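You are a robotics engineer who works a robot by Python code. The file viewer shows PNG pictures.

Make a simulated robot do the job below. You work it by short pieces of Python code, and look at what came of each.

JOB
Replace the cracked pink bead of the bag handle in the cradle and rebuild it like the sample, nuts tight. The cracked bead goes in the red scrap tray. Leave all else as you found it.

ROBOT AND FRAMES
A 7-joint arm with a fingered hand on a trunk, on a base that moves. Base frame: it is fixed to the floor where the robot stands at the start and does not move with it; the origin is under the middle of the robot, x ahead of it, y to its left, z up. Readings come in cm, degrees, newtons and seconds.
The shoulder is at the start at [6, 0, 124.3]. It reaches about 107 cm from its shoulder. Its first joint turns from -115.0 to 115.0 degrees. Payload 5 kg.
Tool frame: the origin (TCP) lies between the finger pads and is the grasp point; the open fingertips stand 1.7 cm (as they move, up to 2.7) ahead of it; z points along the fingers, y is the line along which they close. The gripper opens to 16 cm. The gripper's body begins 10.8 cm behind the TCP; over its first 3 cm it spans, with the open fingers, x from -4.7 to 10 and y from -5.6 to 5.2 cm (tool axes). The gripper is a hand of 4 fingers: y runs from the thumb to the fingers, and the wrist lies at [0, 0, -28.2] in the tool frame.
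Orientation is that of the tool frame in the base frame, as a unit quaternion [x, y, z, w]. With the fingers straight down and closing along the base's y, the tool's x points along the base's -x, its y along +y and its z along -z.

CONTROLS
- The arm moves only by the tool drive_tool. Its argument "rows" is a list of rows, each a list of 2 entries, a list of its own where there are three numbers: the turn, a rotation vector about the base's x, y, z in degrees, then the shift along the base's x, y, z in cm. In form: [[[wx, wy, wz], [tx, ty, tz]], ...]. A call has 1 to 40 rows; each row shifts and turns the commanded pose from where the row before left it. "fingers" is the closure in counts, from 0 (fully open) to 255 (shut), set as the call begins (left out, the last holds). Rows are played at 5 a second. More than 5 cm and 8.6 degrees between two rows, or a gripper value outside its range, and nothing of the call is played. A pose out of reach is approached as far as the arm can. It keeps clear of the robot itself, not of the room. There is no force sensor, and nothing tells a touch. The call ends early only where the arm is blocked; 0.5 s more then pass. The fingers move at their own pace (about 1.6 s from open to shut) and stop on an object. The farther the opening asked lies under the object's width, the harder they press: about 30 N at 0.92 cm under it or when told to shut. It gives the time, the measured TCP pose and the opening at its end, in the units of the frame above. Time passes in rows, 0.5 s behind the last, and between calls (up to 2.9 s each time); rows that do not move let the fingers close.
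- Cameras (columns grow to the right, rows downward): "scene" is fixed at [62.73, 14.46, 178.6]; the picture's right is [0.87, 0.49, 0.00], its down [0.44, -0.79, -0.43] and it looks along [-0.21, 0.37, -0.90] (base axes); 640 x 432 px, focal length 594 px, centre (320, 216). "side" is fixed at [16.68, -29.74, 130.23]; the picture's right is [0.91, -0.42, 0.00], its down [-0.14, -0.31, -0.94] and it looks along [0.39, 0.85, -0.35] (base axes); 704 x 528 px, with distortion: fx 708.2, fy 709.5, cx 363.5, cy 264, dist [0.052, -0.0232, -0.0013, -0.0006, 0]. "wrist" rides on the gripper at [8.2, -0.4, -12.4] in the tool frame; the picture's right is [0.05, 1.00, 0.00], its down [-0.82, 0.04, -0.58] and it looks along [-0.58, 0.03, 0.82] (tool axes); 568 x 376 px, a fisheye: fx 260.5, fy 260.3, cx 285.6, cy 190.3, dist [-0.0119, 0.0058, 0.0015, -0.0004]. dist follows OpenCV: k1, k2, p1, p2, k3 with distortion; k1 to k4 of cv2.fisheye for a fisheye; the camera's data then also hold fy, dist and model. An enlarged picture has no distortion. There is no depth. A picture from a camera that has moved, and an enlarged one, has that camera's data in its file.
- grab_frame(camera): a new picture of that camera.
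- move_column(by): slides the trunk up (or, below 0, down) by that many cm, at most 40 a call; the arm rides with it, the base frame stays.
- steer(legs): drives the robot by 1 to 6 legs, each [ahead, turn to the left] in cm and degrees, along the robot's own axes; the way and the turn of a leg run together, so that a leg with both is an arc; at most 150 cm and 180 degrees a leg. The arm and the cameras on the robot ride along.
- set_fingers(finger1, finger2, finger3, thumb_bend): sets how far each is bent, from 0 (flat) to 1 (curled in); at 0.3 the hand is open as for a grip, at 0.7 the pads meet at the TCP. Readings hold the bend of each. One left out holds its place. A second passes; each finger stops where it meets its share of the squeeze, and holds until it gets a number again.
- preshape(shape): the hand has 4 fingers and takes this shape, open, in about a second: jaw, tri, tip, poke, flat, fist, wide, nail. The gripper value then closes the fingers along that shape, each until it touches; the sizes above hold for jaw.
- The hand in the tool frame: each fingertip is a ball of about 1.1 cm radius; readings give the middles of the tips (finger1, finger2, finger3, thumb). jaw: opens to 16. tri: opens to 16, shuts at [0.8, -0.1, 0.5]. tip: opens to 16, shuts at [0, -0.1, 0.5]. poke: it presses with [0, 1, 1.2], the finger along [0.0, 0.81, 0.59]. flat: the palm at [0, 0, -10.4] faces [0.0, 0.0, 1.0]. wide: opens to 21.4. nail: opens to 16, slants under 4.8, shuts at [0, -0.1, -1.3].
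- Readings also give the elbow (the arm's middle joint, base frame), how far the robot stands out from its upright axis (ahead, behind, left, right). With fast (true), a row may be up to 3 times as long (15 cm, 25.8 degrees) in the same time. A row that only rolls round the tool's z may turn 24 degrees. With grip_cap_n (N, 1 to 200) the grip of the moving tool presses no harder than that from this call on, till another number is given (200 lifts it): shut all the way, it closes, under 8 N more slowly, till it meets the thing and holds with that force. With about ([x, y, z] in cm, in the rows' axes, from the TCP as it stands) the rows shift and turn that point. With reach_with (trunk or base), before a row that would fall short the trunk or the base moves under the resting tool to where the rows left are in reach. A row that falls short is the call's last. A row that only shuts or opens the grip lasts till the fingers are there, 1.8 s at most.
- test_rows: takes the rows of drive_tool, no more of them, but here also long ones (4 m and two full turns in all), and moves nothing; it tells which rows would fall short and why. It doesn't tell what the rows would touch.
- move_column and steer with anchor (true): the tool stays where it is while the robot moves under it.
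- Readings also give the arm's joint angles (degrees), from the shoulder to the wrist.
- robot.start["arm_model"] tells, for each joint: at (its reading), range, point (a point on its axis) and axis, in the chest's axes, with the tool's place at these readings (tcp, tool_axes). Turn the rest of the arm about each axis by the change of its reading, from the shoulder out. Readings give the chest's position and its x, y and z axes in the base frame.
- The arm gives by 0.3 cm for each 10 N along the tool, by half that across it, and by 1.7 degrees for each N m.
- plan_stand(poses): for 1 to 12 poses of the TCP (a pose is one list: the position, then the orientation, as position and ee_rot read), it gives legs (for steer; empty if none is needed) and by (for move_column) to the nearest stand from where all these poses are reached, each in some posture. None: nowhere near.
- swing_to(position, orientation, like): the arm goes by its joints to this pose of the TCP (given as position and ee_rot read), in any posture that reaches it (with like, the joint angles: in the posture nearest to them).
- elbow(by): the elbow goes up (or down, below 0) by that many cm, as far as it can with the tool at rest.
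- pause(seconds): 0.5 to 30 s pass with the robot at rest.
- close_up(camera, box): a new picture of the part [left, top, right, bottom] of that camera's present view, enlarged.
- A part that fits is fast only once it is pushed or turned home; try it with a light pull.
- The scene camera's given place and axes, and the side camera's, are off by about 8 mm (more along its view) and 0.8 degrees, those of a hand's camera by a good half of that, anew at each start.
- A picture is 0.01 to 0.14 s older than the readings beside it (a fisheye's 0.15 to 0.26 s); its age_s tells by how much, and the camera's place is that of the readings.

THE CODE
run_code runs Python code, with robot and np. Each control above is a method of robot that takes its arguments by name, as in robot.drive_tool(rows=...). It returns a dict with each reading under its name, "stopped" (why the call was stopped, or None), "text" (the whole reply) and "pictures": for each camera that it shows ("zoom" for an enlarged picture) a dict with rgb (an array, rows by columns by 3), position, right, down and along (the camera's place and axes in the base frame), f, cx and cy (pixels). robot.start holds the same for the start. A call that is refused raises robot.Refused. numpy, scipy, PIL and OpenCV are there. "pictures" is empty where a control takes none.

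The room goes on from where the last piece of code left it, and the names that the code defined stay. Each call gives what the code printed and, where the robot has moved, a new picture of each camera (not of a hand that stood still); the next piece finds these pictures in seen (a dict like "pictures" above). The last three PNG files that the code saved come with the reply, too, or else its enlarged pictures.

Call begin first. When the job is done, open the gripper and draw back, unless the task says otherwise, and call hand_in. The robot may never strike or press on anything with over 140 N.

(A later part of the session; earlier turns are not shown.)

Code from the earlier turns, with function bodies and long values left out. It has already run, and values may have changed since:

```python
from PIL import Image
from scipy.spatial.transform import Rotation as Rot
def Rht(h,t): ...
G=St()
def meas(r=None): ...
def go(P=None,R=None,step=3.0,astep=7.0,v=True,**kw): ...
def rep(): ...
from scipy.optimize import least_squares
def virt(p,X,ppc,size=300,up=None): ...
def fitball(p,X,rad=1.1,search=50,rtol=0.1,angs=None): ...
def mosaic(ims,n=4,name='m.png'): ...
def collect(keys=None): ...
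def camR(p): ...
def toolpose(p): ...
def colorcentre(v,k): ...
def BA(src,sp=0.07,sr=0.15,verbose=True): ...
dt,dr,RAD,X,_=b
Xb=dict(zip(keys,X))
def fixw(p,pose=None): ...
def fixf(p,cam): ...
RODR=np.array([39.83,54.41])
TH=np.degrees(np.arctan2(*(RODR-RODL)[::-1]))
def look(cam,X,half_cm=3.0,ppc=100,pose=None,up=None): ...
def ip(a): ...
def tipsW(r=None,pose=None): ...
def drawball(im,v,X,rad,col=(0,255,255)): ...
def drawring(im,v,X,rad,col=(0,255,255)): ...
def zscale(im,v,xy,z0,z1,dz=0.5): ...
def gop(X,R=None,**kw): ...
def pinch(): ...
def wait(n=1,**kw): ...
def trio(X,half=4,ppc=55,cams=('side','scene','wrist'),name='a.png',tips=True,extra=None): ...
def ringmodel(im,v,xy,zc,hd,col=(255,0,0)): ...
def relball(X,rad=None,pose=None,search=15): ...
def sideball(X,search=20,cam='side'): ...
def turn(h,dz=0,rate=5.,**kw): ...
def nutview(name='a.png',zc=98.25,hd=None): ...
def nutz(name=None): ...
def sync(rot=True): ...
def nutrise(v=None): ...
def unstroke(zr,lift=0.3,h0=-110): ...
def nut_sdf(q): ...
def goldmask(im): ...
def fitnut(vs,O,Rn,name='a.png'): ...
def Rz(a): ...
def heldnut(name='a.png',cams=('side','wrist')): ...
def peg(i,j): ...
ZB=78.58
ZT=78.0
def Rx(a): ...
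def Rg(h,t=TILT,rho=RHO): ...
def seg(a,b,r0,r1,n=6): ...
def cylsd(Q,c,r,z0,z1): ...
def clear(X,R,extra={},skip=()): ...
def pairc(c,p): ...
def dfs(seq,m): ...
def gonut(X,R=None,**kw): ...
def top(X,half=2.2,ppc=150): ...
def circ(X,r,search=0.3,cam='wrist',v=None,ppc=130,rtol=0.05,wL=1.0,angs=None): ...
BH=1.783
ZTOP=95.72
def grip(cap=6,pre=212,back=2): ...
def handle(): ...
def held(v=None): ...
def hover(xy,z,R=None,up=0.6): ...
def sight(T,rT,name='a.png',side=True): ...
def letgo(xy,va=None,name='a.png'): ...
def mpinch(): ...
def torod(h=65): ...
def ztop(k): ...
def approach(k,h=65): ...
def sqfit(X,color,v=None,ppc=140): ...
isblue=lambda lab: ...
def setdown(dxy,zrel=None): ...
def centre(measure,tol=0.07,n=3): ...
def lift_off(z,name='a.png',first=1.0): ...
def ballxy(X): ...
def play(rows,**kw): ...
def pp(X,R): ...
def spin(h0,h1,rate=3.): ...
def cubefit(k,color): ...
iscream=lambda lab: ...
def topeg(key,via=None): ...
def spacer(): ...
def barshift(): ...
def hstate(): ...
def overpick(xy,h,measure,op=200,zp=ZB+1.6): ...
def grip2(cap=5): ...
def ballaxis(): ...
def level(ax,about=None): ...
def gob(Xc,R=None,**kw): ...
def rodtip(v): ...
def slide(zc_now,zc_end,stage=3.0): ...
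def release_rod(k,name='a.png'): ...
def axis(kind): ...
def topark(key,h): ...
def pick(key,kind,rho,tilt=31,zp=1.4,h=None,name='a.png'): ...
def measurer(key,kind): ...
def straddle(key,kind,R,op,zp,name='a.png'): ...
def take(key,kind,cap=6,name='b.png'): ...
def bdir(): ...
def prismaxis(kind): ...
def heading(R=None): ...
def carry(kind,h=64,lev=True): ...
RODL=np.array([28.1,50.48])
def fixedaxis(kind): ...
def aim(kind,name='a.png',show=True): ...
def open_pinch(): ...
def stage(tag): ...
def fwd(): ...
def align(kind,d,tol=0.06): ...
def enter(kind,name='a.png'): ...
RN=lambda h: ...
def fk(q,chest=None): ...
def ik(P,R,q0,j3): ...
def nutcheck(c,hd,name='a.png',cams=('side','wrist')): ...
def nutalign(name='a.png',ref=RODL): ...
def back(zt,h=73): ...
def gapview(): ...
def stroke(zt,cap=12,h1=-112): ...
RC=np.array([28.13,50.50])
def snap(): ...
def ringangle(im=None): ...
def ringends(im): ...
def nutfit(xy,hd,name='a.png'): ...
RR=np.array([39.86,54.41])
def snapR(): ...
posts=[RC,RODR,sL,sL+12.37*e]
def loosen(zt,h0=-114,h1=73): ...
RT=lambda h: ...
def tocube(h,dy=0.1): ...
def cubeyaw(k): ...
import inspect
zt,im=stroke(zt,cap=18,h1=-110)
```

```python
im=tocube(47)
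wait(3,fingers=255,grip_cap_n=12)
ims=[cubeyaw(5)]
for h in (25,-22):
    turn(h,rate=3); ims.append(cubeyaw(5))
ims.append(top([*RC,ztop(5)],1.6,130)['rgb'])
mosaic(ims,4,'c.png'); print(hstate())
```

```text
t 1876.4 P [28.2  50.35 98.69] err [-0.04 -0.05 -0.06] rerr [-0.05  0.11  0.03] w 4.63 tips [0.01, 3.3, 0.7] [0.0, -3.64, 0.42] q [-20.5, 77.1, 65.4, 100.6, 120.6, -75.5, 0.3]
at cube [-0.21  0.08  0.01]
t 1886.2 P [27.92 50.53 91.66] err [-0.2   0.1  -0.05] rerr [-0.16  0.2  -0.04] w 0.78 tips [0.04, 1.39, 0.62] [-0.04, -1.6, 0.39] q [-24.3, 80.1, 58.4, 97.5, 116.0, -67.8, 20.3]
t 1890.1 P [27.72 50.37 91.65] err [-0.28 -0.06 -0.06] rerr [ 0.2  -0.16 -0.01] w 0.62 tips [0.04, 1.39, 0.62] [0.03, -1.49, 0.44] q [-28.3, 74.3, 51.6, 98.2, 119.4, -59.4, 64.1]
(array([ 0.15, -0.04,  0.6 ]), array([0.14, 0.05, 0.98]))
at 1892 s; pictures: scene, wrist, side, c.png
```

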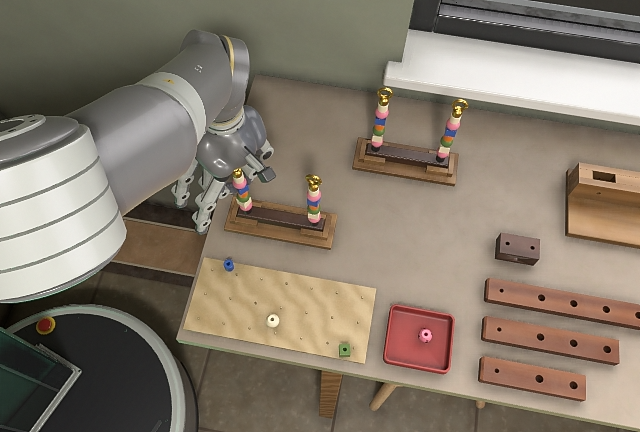

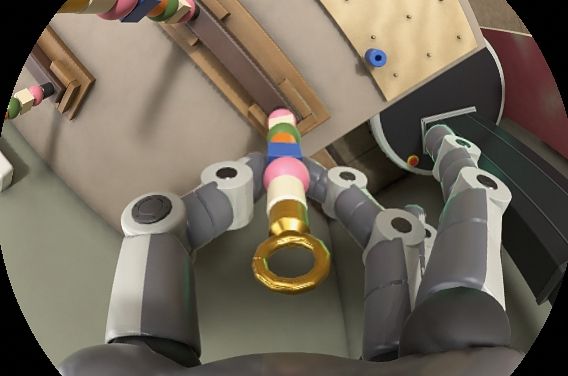

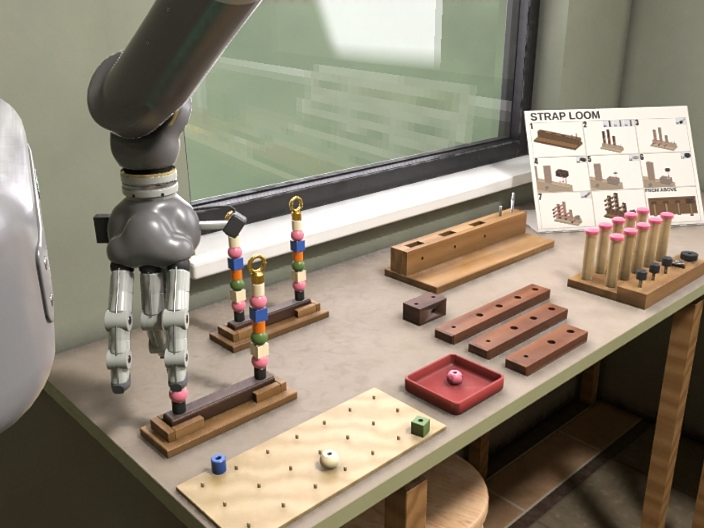

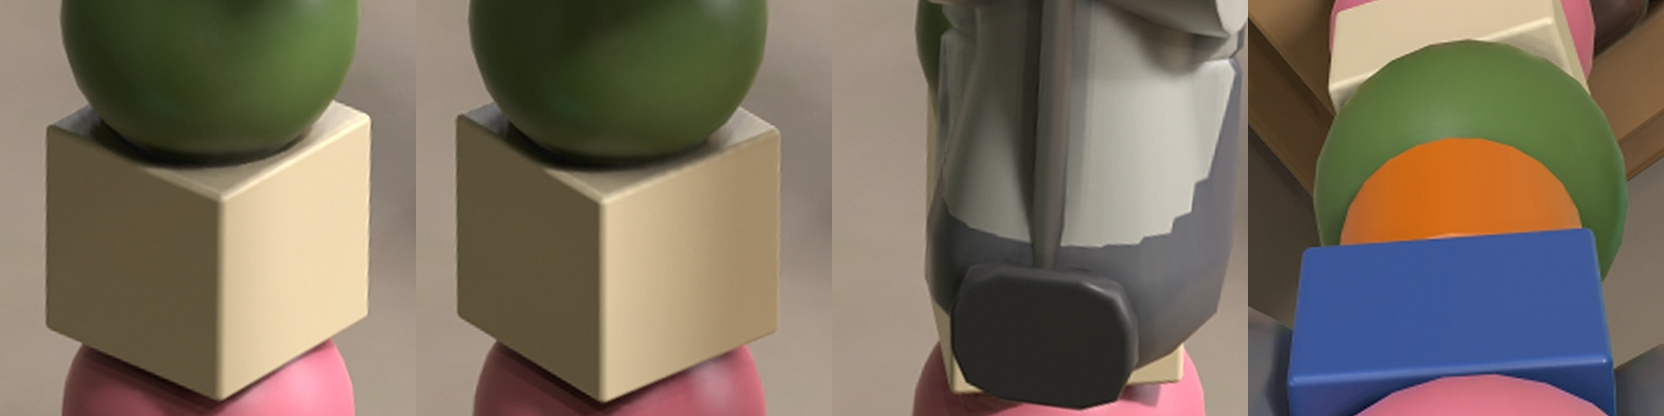

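```python
ims=[]
for h in (12,24):
    turn(h,rate=4); ims.append(cubeyaw(5))
mosaic(ims,2,'c.png'); print(hstate())
```

```text
t 1897.4 P [27.45 50.55 91.84] err [-0.64  0.13  0.13] rerr [ 0.1   0.13 -0.18] w 0.0 tips [0.07, 0.6, 0.48] [-0.03, -0.96, 0.41] q [-25.5, 78.5, 56.5, 97.8, 116.3, -65.0, 33.0]
t 1898.7 P [27.55 50.57 91.74] err [-0.57  0.14  0.03] rerr [-0.05  0.22  0.13] w 0.0 tips [-0.03, 0.56, 0.56] [-0.03, -0.96, 0.41] q [-24.6, 79.8, 58.1, 97.7, 115.9, -67.1, 21.3]
(array([0.54, 0.1 , 0.29]), array([0.46, 1.6 , 0.76]))
at 1900 s; pictures: scene, wrist, side, c.png
```

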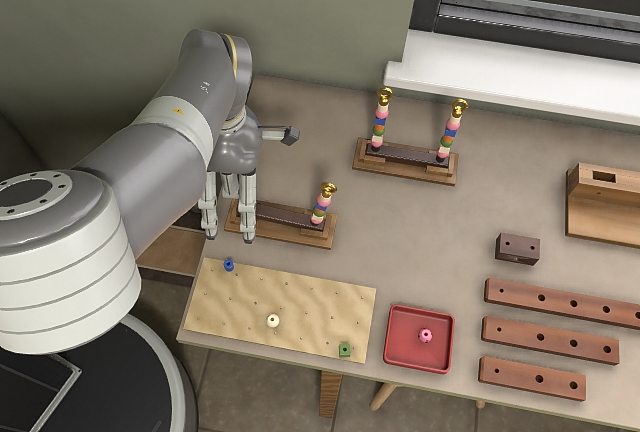

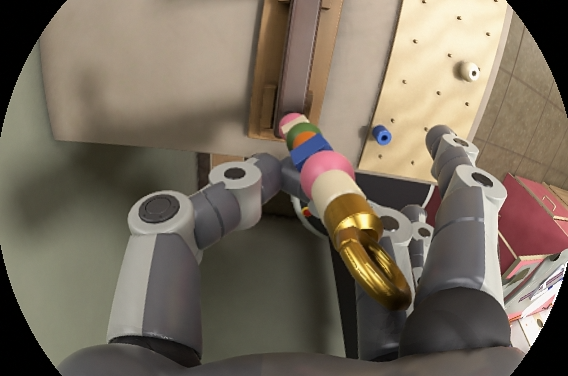

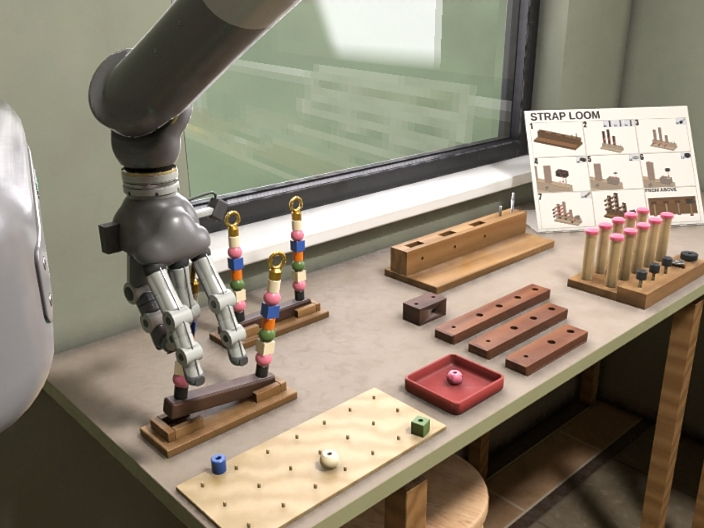

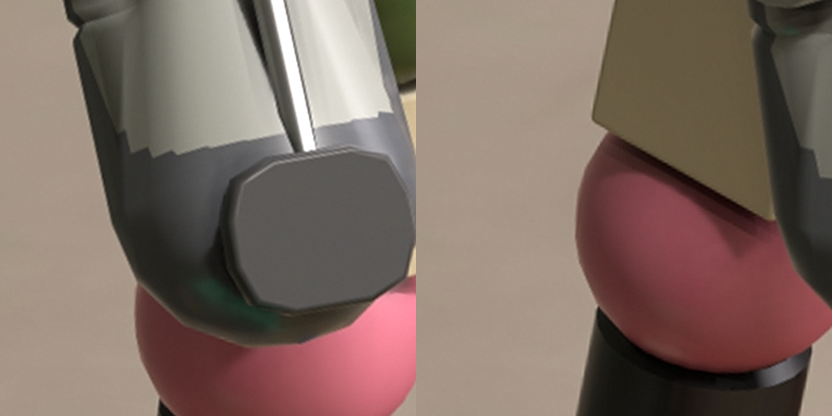

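```python
Image.fromarray(look('side',[34,52.5,90],13,36)['rgb']).save('a.png')
Image.fromarray(look('scene',[34,52.5,86],13,36)['rgb']).save('b.png')
Image.fromarray(look('wrist',[29,50.5,88],9,50)['rgb']).save('c.png')
print(G.r['fingertips'], G.P, G.h, mpinch())
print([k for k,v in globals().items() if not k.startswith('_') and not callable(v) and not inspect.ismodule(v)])
```

```text
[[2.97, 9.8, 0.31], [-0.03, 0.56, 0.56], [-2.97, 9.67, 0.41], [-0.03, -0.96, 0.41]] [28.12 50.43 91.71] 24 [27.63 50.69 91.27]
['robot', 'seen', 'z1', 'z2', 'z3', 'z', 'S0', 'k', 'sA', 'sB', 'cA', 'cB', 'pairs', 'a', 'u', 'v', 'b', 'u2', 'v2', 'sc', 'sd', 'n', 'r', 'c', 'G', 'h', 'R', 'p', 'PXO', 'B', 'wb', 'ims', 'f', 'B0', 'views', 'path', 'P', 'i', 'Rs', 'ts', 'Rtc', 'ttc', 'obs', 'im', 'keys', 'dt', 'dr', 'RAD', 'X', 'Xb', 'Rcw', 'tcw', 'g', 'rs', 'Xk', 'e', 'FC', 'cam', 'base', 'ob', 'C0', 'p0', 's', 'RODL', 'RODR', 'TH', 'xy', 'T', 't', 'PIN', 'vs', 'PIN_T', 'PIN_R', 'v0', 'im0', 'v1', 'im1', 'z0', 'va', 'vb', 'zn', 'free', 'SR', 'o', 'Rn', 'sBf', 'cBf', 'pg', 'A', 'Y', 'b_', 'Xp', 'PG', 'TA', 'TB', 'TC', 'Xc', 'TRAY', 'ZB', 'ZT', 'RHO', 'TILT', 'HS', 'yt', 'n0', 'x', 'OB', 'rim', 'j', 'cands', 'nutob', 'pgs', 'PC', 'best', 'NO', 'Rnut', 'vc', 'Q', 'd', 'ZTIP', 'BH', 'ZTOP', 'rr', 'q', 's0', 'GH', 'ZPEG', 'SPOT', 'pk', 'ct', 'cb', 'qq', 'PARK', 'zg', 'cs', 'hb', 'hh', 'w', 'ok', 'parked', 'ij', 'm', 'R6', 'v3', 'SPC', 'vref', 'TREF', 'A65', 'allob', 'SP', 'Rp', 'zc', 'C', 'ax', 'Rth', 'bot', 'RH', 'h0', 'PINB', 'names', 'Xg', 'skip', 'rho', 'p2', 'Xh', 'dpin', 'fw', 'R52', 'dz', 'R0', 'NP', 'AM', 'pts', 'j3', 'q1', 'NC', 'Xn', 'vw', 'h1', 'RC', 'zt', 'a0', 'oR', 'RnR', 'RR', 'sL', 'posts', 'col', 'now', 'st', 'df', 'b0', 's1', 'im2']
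at 1906 s; pictures: a.png, b.png, c.png
```

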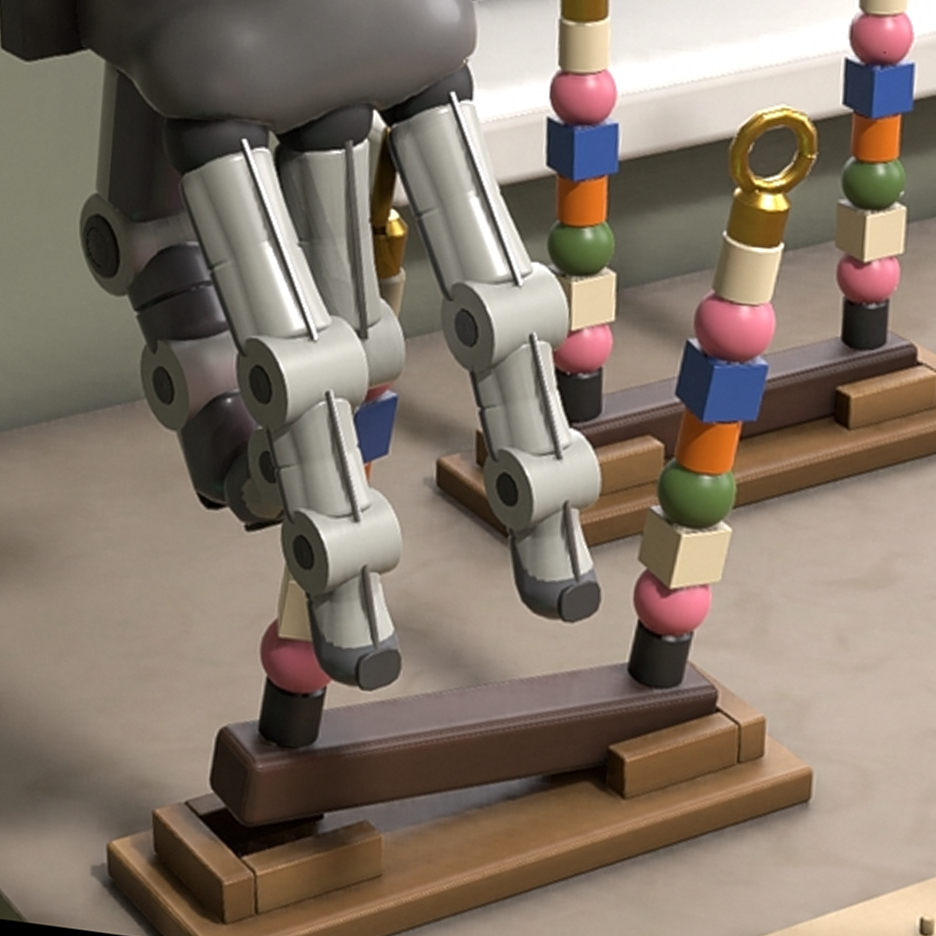

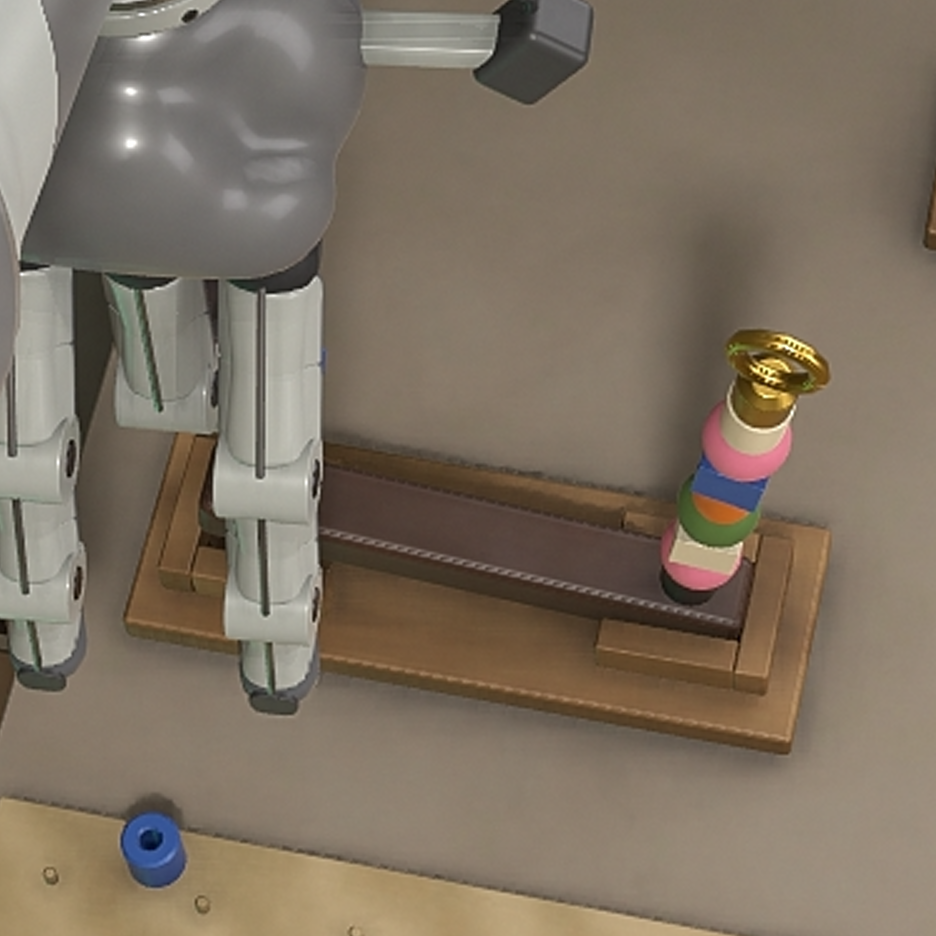

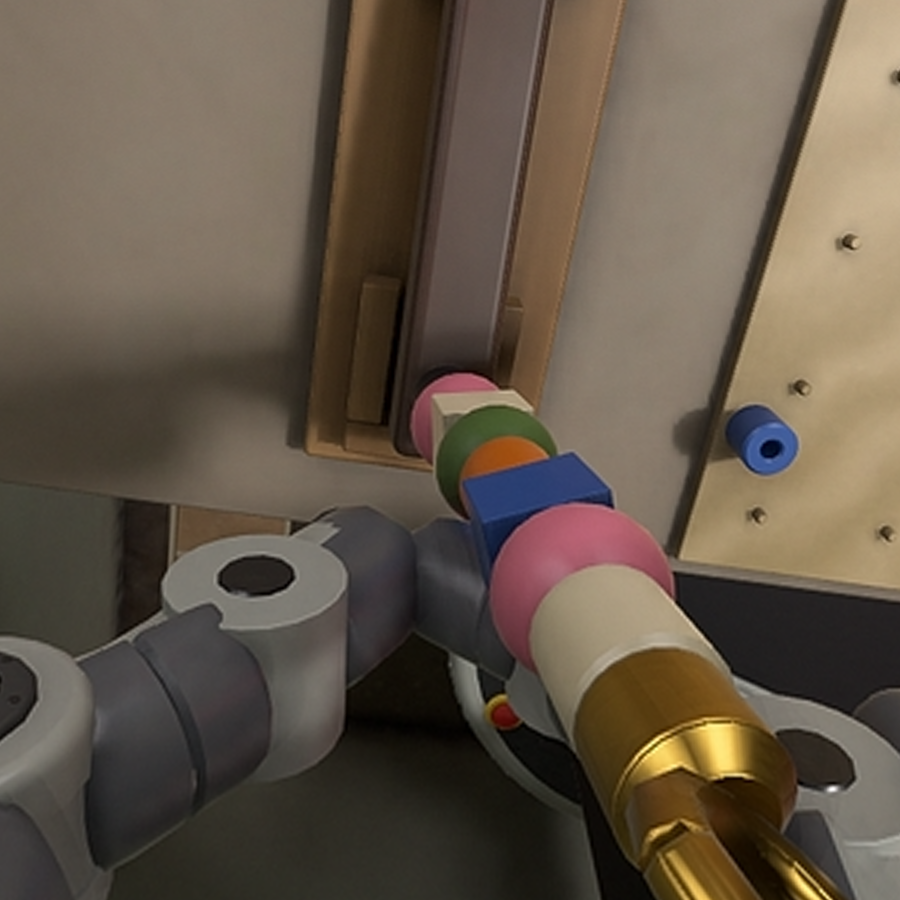

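```python
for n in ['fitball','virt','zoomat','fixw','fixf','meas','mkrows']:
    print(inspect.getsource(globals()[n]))
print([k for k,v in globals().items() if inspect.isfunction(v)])
print(Xb, RAD, RODL, RODR, RR, ZTOP, BH, TH, ZB, ZT, posts)
Image.fromarray(look('side',[28.3,50.5,81],4.5,100)['rgb']).save('a.png')
Image.fromarray(look('side',[40,54.5,81],4.5,100)['rgb']).save('b.png')
Image.fromarray(look('wrist',[29,50.5,81],4.5,100)['rgb']).save('c.png')
```

```text
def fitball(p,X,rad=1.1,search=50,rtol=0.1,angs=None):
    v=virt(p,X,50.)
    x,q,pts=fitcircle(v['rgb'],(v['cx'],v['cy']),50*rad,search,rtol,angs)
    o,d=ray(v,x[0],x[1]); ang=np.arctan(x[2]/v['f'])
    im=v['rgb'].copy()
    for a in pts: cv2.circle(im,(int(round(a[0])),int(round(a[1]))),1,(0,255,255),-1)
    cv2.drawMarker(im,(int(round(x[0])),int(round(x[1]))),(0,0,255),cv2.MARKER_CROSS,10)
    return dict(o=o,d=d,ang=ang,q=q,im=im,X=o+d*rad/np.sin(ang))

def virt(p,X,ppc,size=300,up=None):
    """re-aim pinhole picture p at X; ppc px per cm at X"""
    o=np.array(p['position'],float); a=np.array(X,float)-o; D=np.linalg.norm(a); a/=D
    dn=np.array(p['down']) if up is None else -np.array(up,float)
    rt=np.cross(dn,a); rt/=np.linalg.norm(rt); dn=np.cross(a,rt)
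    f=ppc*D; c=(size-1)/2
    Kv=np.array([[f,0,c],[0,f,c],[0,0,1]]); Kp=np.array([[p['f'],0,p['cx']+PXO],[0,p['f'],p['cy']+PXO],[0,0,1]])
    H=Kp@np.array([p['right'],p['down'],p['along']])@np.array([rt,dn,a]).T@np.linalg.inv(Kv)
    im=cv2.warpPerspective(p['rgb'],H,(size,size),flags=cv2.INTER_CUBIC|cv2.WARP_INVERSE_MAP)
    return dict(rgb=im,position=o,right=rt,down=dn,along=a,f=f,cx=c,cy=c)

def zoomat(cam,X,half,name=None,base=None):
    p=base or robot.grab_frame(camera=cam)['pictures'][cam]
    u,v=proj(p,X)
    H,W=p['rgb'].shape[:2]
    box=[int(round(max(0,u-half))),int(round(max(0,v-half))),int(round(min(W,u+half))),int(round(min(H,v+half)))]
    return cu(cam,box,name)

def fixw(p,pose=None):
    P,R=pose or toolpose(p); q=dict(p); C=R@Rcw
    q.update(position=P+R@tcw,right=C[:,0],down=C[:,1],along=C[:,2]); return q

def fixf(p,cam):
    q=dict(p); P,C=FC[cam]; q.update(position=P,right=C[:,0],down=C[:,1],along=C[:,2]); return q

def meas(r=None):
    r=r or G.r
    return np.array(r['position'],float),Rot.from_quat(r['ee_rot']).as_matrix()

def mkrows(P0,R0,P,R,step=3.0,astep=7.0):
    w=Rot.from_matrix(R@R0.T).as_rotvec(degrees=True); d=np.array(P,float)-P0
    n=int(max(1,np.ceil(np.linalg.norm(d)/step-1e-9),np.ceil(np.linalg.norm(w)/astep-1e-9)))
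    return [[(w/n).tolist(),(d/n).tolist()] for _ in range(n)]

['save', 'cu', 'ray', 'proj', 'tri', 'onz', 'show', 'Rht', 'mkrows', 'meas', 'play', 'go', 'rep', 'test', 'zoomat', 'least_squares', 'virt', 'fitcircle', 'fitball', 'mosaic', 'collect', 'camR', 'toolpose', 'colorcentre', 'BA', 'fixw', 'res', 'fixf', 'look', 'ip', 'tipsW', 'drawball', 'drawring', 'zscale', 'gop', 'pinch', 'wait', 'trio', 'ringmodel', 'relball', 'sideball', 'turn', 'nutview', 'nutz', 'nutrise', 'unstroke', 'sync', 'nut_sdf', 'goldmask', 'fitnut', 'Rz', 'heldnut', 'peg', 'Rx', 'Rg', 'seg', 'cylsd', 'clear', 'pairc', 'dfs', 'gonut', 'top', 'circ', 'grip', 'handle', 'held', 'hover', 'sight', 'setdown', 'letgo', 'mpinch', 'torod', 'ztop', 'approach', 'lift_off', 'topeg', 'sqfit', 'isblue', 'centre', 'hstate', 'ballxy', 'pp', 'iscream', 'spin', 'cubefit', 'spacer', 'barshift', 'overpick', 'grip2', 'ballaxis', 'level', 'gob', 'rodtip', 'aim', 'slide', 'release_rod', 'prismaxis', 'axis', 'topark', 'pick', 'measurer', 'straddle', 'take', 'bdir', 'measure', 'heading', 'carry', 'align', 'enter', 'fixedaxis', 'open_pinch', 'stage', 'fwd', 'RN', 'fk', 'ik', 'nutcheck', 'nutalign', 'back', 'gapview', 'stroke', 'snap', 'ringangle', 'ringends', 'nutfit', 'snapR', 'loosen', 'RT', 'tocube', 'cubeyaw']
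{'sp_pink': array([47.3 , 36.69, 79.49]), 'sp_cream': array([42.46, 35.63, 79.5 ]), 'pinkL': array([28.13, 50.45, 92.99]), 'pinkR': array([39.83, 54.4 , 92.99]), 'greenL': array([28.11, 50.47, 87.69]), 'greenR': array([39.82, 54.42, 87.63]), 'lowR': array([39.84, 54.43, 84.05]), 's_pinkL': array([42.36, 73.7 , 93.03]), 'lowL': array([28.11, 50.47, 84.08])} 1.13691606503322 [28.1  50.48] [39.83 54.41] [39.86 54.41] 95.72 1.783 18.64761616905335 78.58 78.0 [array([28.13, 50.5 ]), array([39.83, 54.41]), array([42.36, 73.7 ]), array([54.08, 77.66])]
at 1910 s; pictures: a.png, b.png, c.png
```

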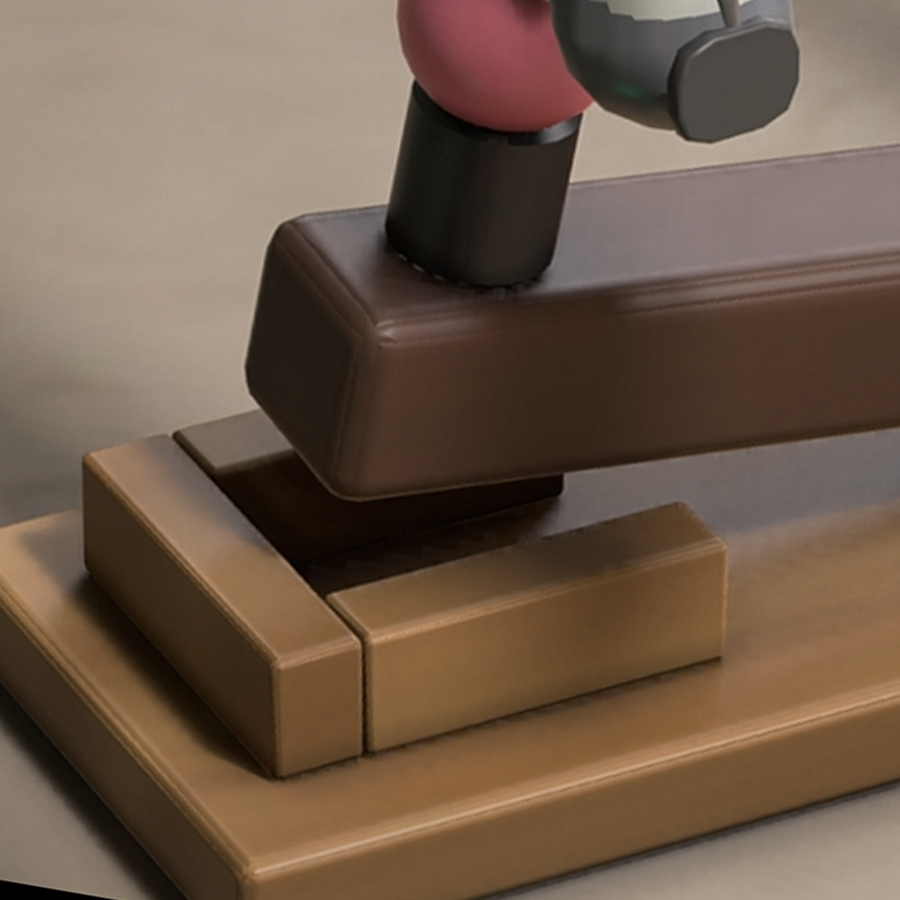

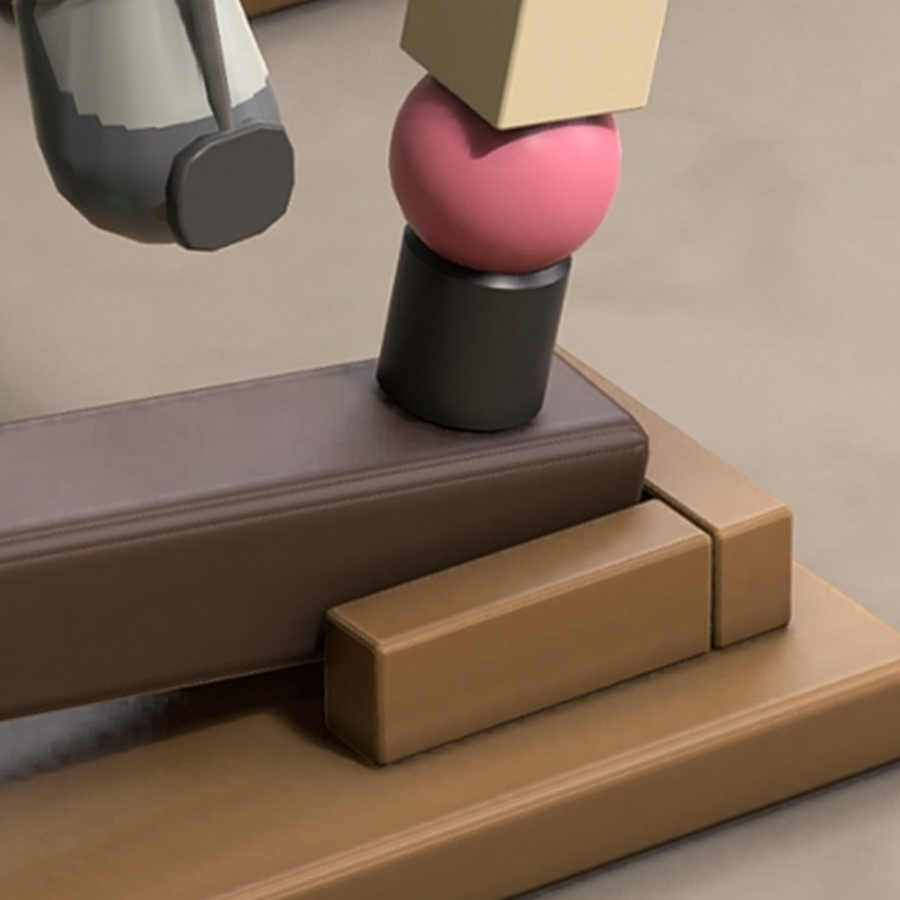

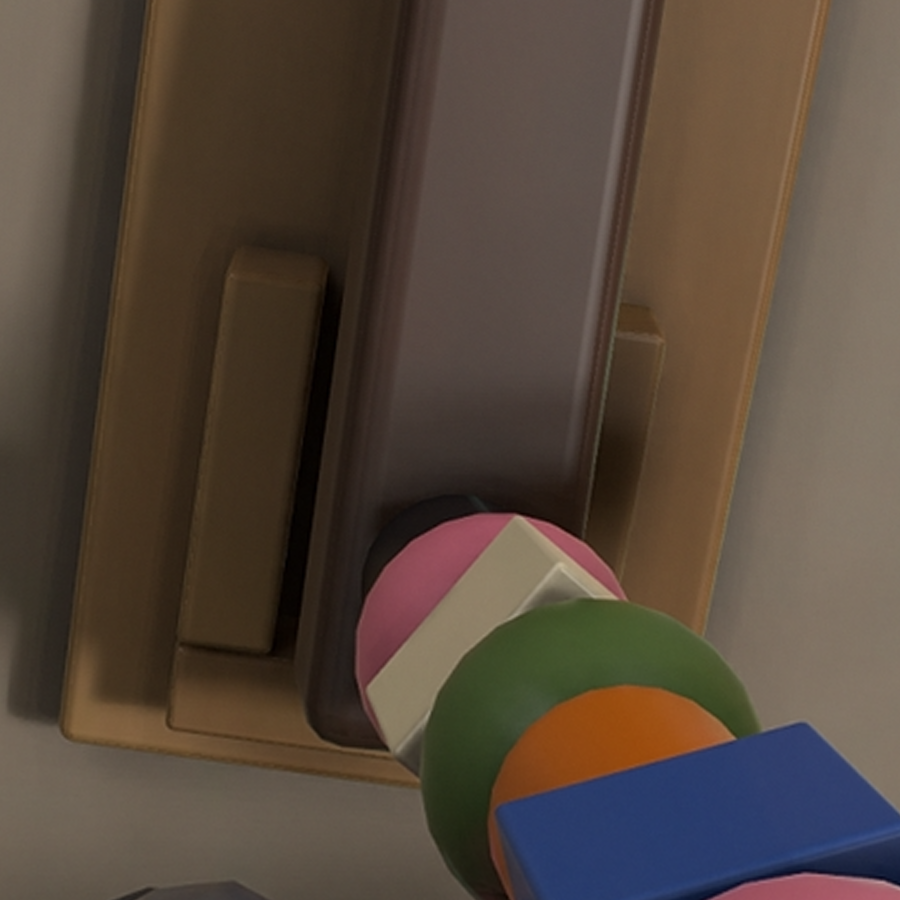

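```python
u=np.array([np.cos(np.radians(TH)),np.sin(np.radians(TH)),0]); nb=np.array([-u[1],u[0],0]) # nb: toward the window
PIV=np.r_[RODR,79.6]+1.6*u
def hpose(x):
    Rr=Rot.from_rotvec(x[0]*nb+x[1]*u+x[2]*np.array([0,0,1.]),degrees=True).as_matrix()
    return lambda X:(np.array(X)-PIV)@Rr.T+PIV+x[3]*u+x[4]*nb+[0,0,x[5]]
x0=np.array([6.5,5,0,0,0,0.])
def hfit(x0,items,search=30,name='m.png'):
    T=hpose(x0); ob=[]; ims=[]
    for k,cam in items:
        X=T(Xb[k]); v=look(cam,X,3.0,50); f=fitball(v,X,rad=RAD,search=search,rtol=0.06); ob.append((k,cam,f)); ims.append(f['im'])
    mosaic(ims,5,name); return ob
items=[('pinkR','side'),('greenR','side'),('lowR','side'),('lowL','side'),('pinkR','scene'),('greenR','scene'),('lowR','scene'),('pinkL','wrist'),('greenL','wrist'),('lowL','wrist')]
ob=hfit(x0,items)
print([(k,c,round(f['q'],2)) for k,c,f in ob])
```

```text
[('pinkR', 'side', np.float64(0.59)), ('greenR', 'side', np.float64(0.56)), ('lowR', 'side', np.float64(0.59)), ('lowL', 'side', np.float64(0.39)), ('pinkR', 'scene', np.float64(0.81)), ('greenR', 'scene', np.float64(0.7)), ('lowR', 'scene', np.float64(0.69)), ('pinkL', 'wrist', np.float64(0.71)), ('greenL', 'wrist', np.float64(0.64)), ('lowL', 'wrist', np.float64(0.52))]
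at 1921 s; pictures: m.png
```

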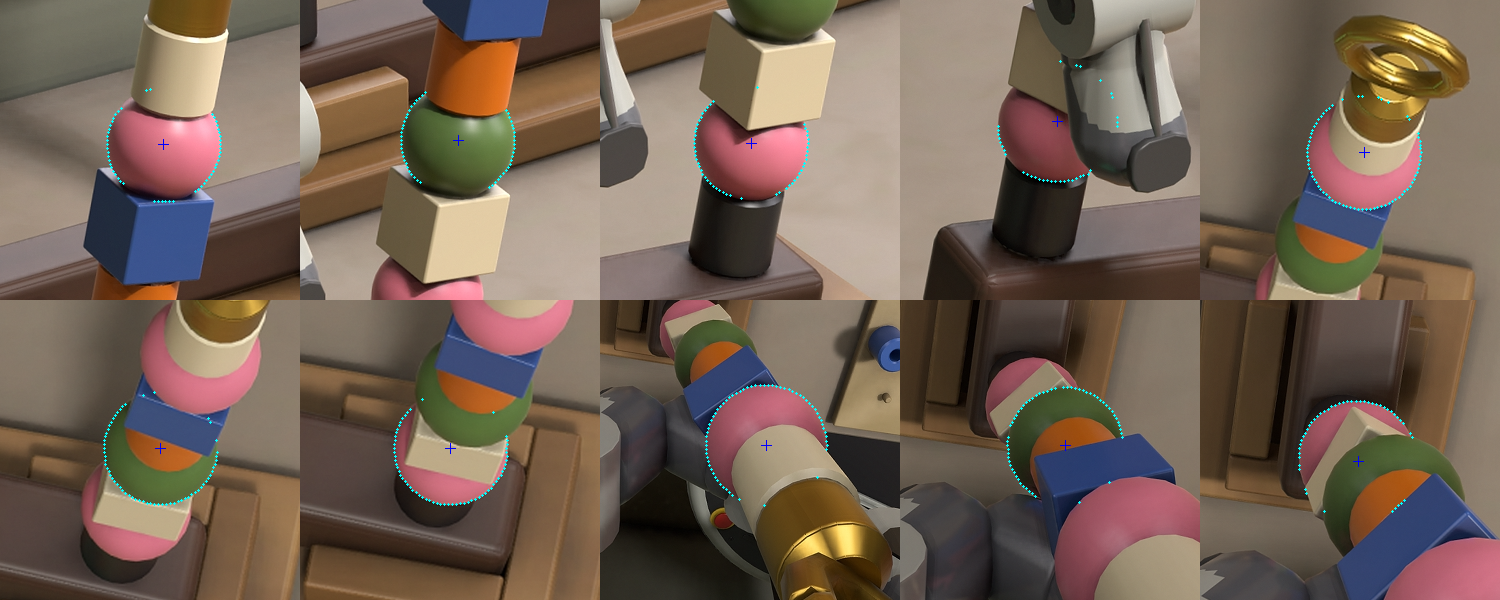

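```python
def hsolve(ob,x0):
    def rs_(x):
        T=hpose(x); o=[]
        for k,cam,f in ob:
            e=T(Xb[k])-f['o']; e=e-f['d']*(e@f['d']); o+=list(e)
        return np.array(o)
    s=least_squares(rs_,x0); return s.x,np.abs(rs_(s.x)).max()
xh,err=hsolve(ob,x0); print(xh,err)
T=hpose(xh); Pm,Rm=meas()
for nme,z in [('bar bottom',79.6),('lowpink',84.08),('cream',85.86),('green',87.65),('orange',89.4),('blue',91.2),('pink',93),('creamcyl',94.8),('nut',96.3),('ring',98.2),('top',99.58)]:
    X=T(np.r_[RC,z]); d=X-np.r_[RC,z]
    print(nme,'shift along/back/up',np.round([d@u,d@nb,d[2]],2),'tool',np.round(Rm.T@(X-Pm),2))
X=T(np.r_[RODR,79.6]); d=X-np.r_[RODR,79.6]; print('right bottom',np.round([d@u,d@nb,d[2]],2))
ims=[look('wrist',T(np.r_[RC,94]),6,50)['rgb'] for i in range(3)]
mosaic(ims,3,'a.png')
Image.fromarray(look('side',T(np.r_[RC,96]),6,80)['rgb']).save('b.png')
```

```text
[ 8.79  5.25  0.55 -0.15  0.04  0.1 ] 0.13876222701292917
bar bottom shift along/back/up [ 0.01 -0.19  2.22] tool [0.53 0.5  9.92]
lowpink shift along/back/up [ 0.7  -0.6   2.15] tool [1.16 0.97 5.51]
cream shift along/back/up [ 0.97 -0.76  2.12] tool [1.41 1.15 3.75]
green shift along/back/up [ 1.24 -0.92  2.09] tool [1.66 1.34 1.99]
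orange shift along/back/up [ 1.51 -1.08  2.06] tool [1.9  1.52 0.27]
blue shift along/back/up [ 1.79 -1.24  2.03] tool [ 2.15  1.71 -1.5 ]
pink shift along/back/up [ 2.06 -1.4   2.01] tool [ 2.41  1.89 -3.28]
creamcyl shift along/back/up [ 2.34 -1.57  1.98] tool [ 2.66  2.08 -5.05]
nut shift along/back/up [ 2.57 -1.7   1.95] tool [ 2.87  2.24 -6.53]
ring shift along/back/up [ 2.86 -1.87  1.92] tool [ 3.13  2.43 -8.4 ]
top shift along/back/up [ 3.07 -2.    1.9 ] tool [ 3.33  2.58 -9.76]
right bottom [-0.13  0.01  0.34]
at 1925 s; pictures: a.png, b.png
```

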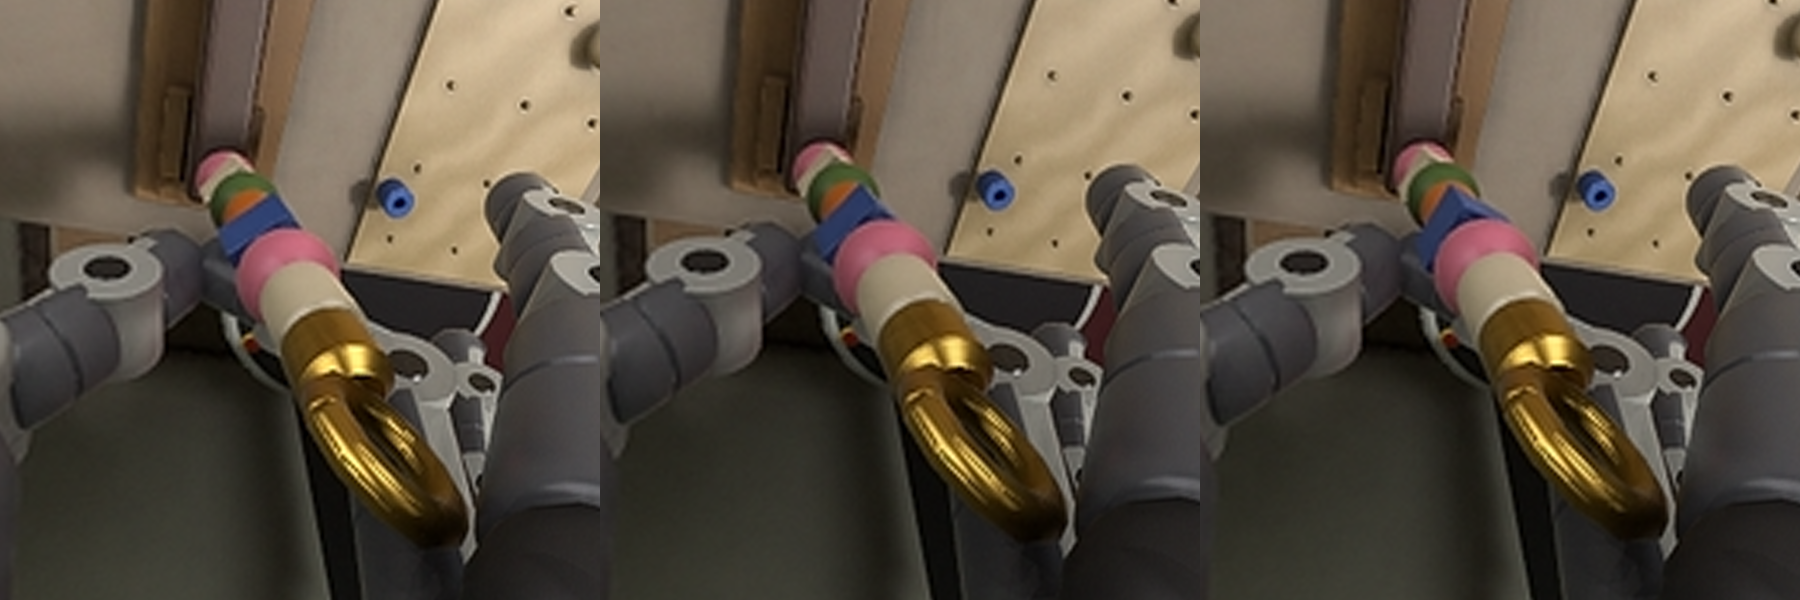

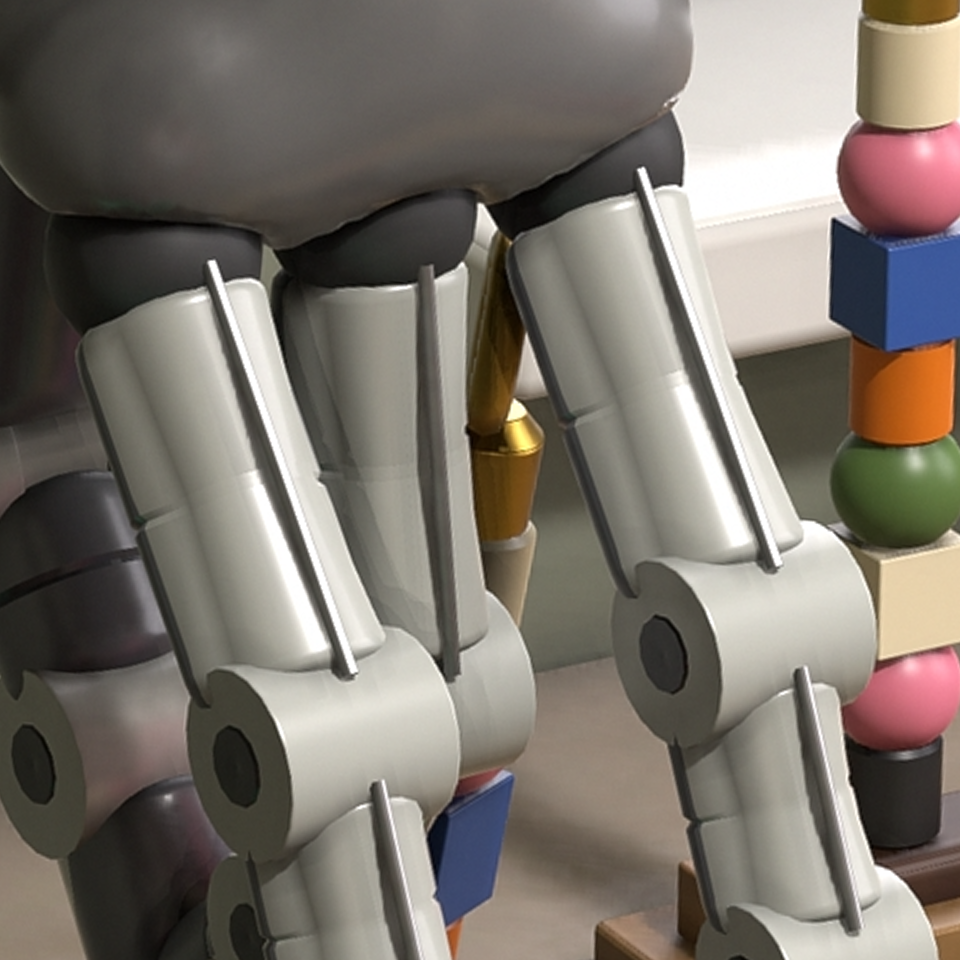

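```python
print(sync())
IT=[('pinkR','side'),('lowR','side'),('pinkR','scene'),('lowR','scene'),('pinkL','wrist'),('lowL','wrist')]
def hstep(du,dn,n=5,guess=None):
    global xh
    d=du*u+dn*nb
    play([[[0,0,0],(d/n).tolist()]]*n); rep()
    ob=hfit(xh if guess is None else np.array(guess,float),IT,search=35); xh,err=hsolve(ob,xh); T=hpose(xh)
    d=T(np.r_[RC,79.6])-np.r_[RC,79.6]; Pm,Rm=meas()
    print('pose',np.round(xh,2),'err',round(err,2),'left bottom',np.round([d@u,d@nb,d[2]],2),'orange in tool',np.round(Rm.T@(T(np.r_[RC,89.4])-Pm),2))
hstep(-0.3,0.6,guess=xh+[-1,-1.5,0,0,0,0])
Image.fromarray(look('side',[34,52.5,90],13,30)['rgb']).save('a.png')
```

```text
(array([-0.41,  0.12, -0.01]), array([0.03, 0.22, 0.09]))
t 1929.3 P [27.5  50.96 91.63] err [ 0.27 -0.07 -0.07] rerr [-0.02  0.11  0.01] w 0.0 tips [0.03, 0.69, 0.61] [0.03, -0.85, 0.38] q [-25.2, 79.8, 58.2, 97.2, 116.2, -67.5, 21.7]
pose [ 8.16  3.49  1.06 -0.06  0.12 -0.  ] err 0.09 left bottom [ 0.08 -0.2   1.97] orange in tool [1.78 1.59 0.37]
at 1935 s; pictures: scene, wrist, side, m.png, a.png
```

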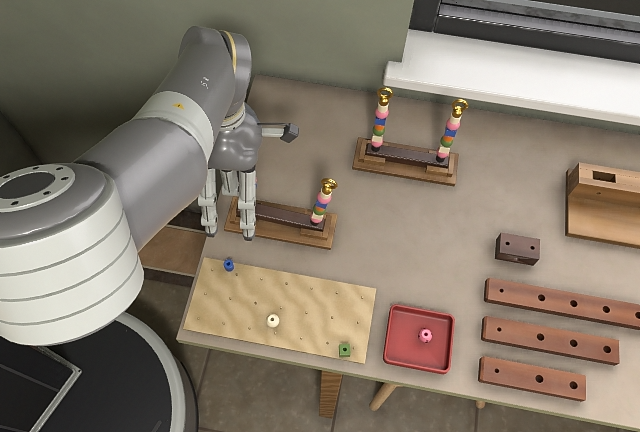

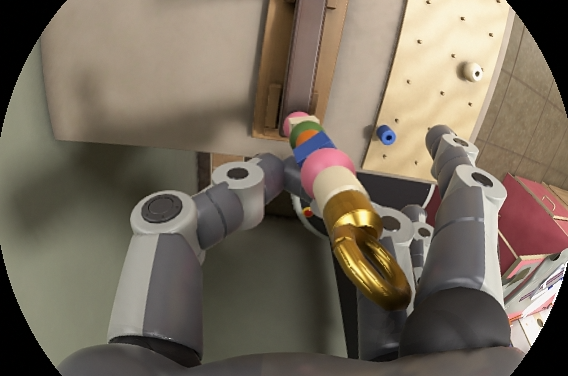

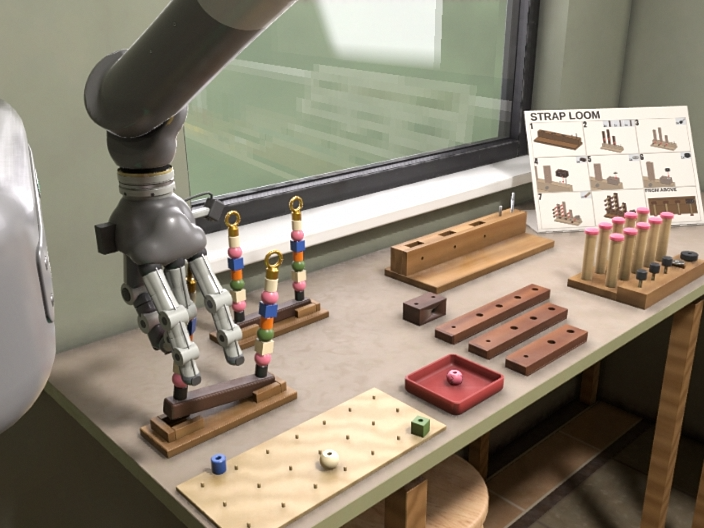

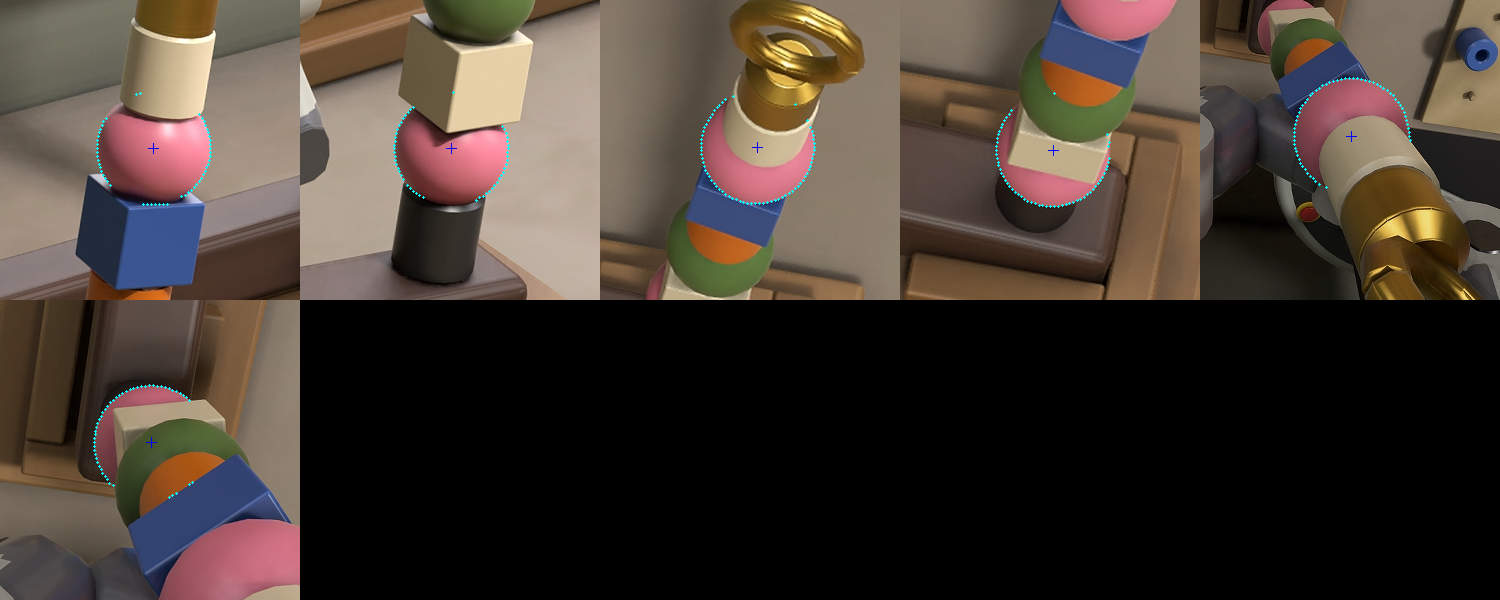

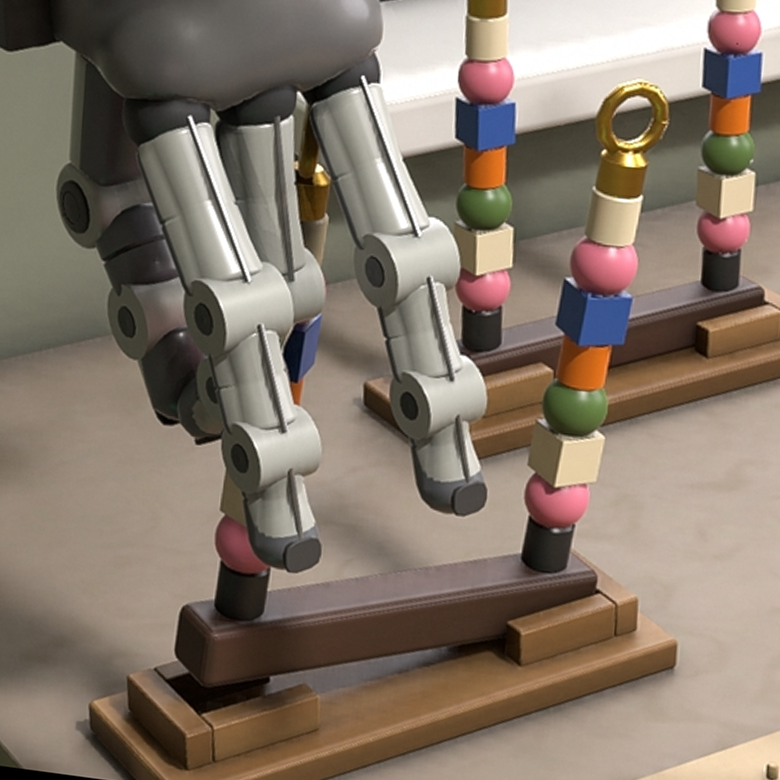

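```python
hstep(-0.2,0.7,guess=xh+[-1,-3,0,0,0,0])
Image.fromarray(look('side',[34,52.5,90],13,30)['rgb']).save('a.png')
```

```text
t 1939.5 P [26.92 51.48 91.8 ] err [ 0.1  -0.14  0.1 ] rerr [-0.02  0.11  0.13] w 0.0 tips [0.07, 0.61, 0.6] [0.02, -1.0, 0.39] q [-26.2, 79.9, 58.3, 96.4, 116.5, -67.7, 21.9]
pose [ 6.64  2.67  1.46 -0.04  0.15  0.  ] err 0.07 left bottom [ 0.05 -0.24  1.61] orange in tool [1.83 2.18 0.86]
at 1945 s; pictures: scene, wrist, side, m.png, a.png
```

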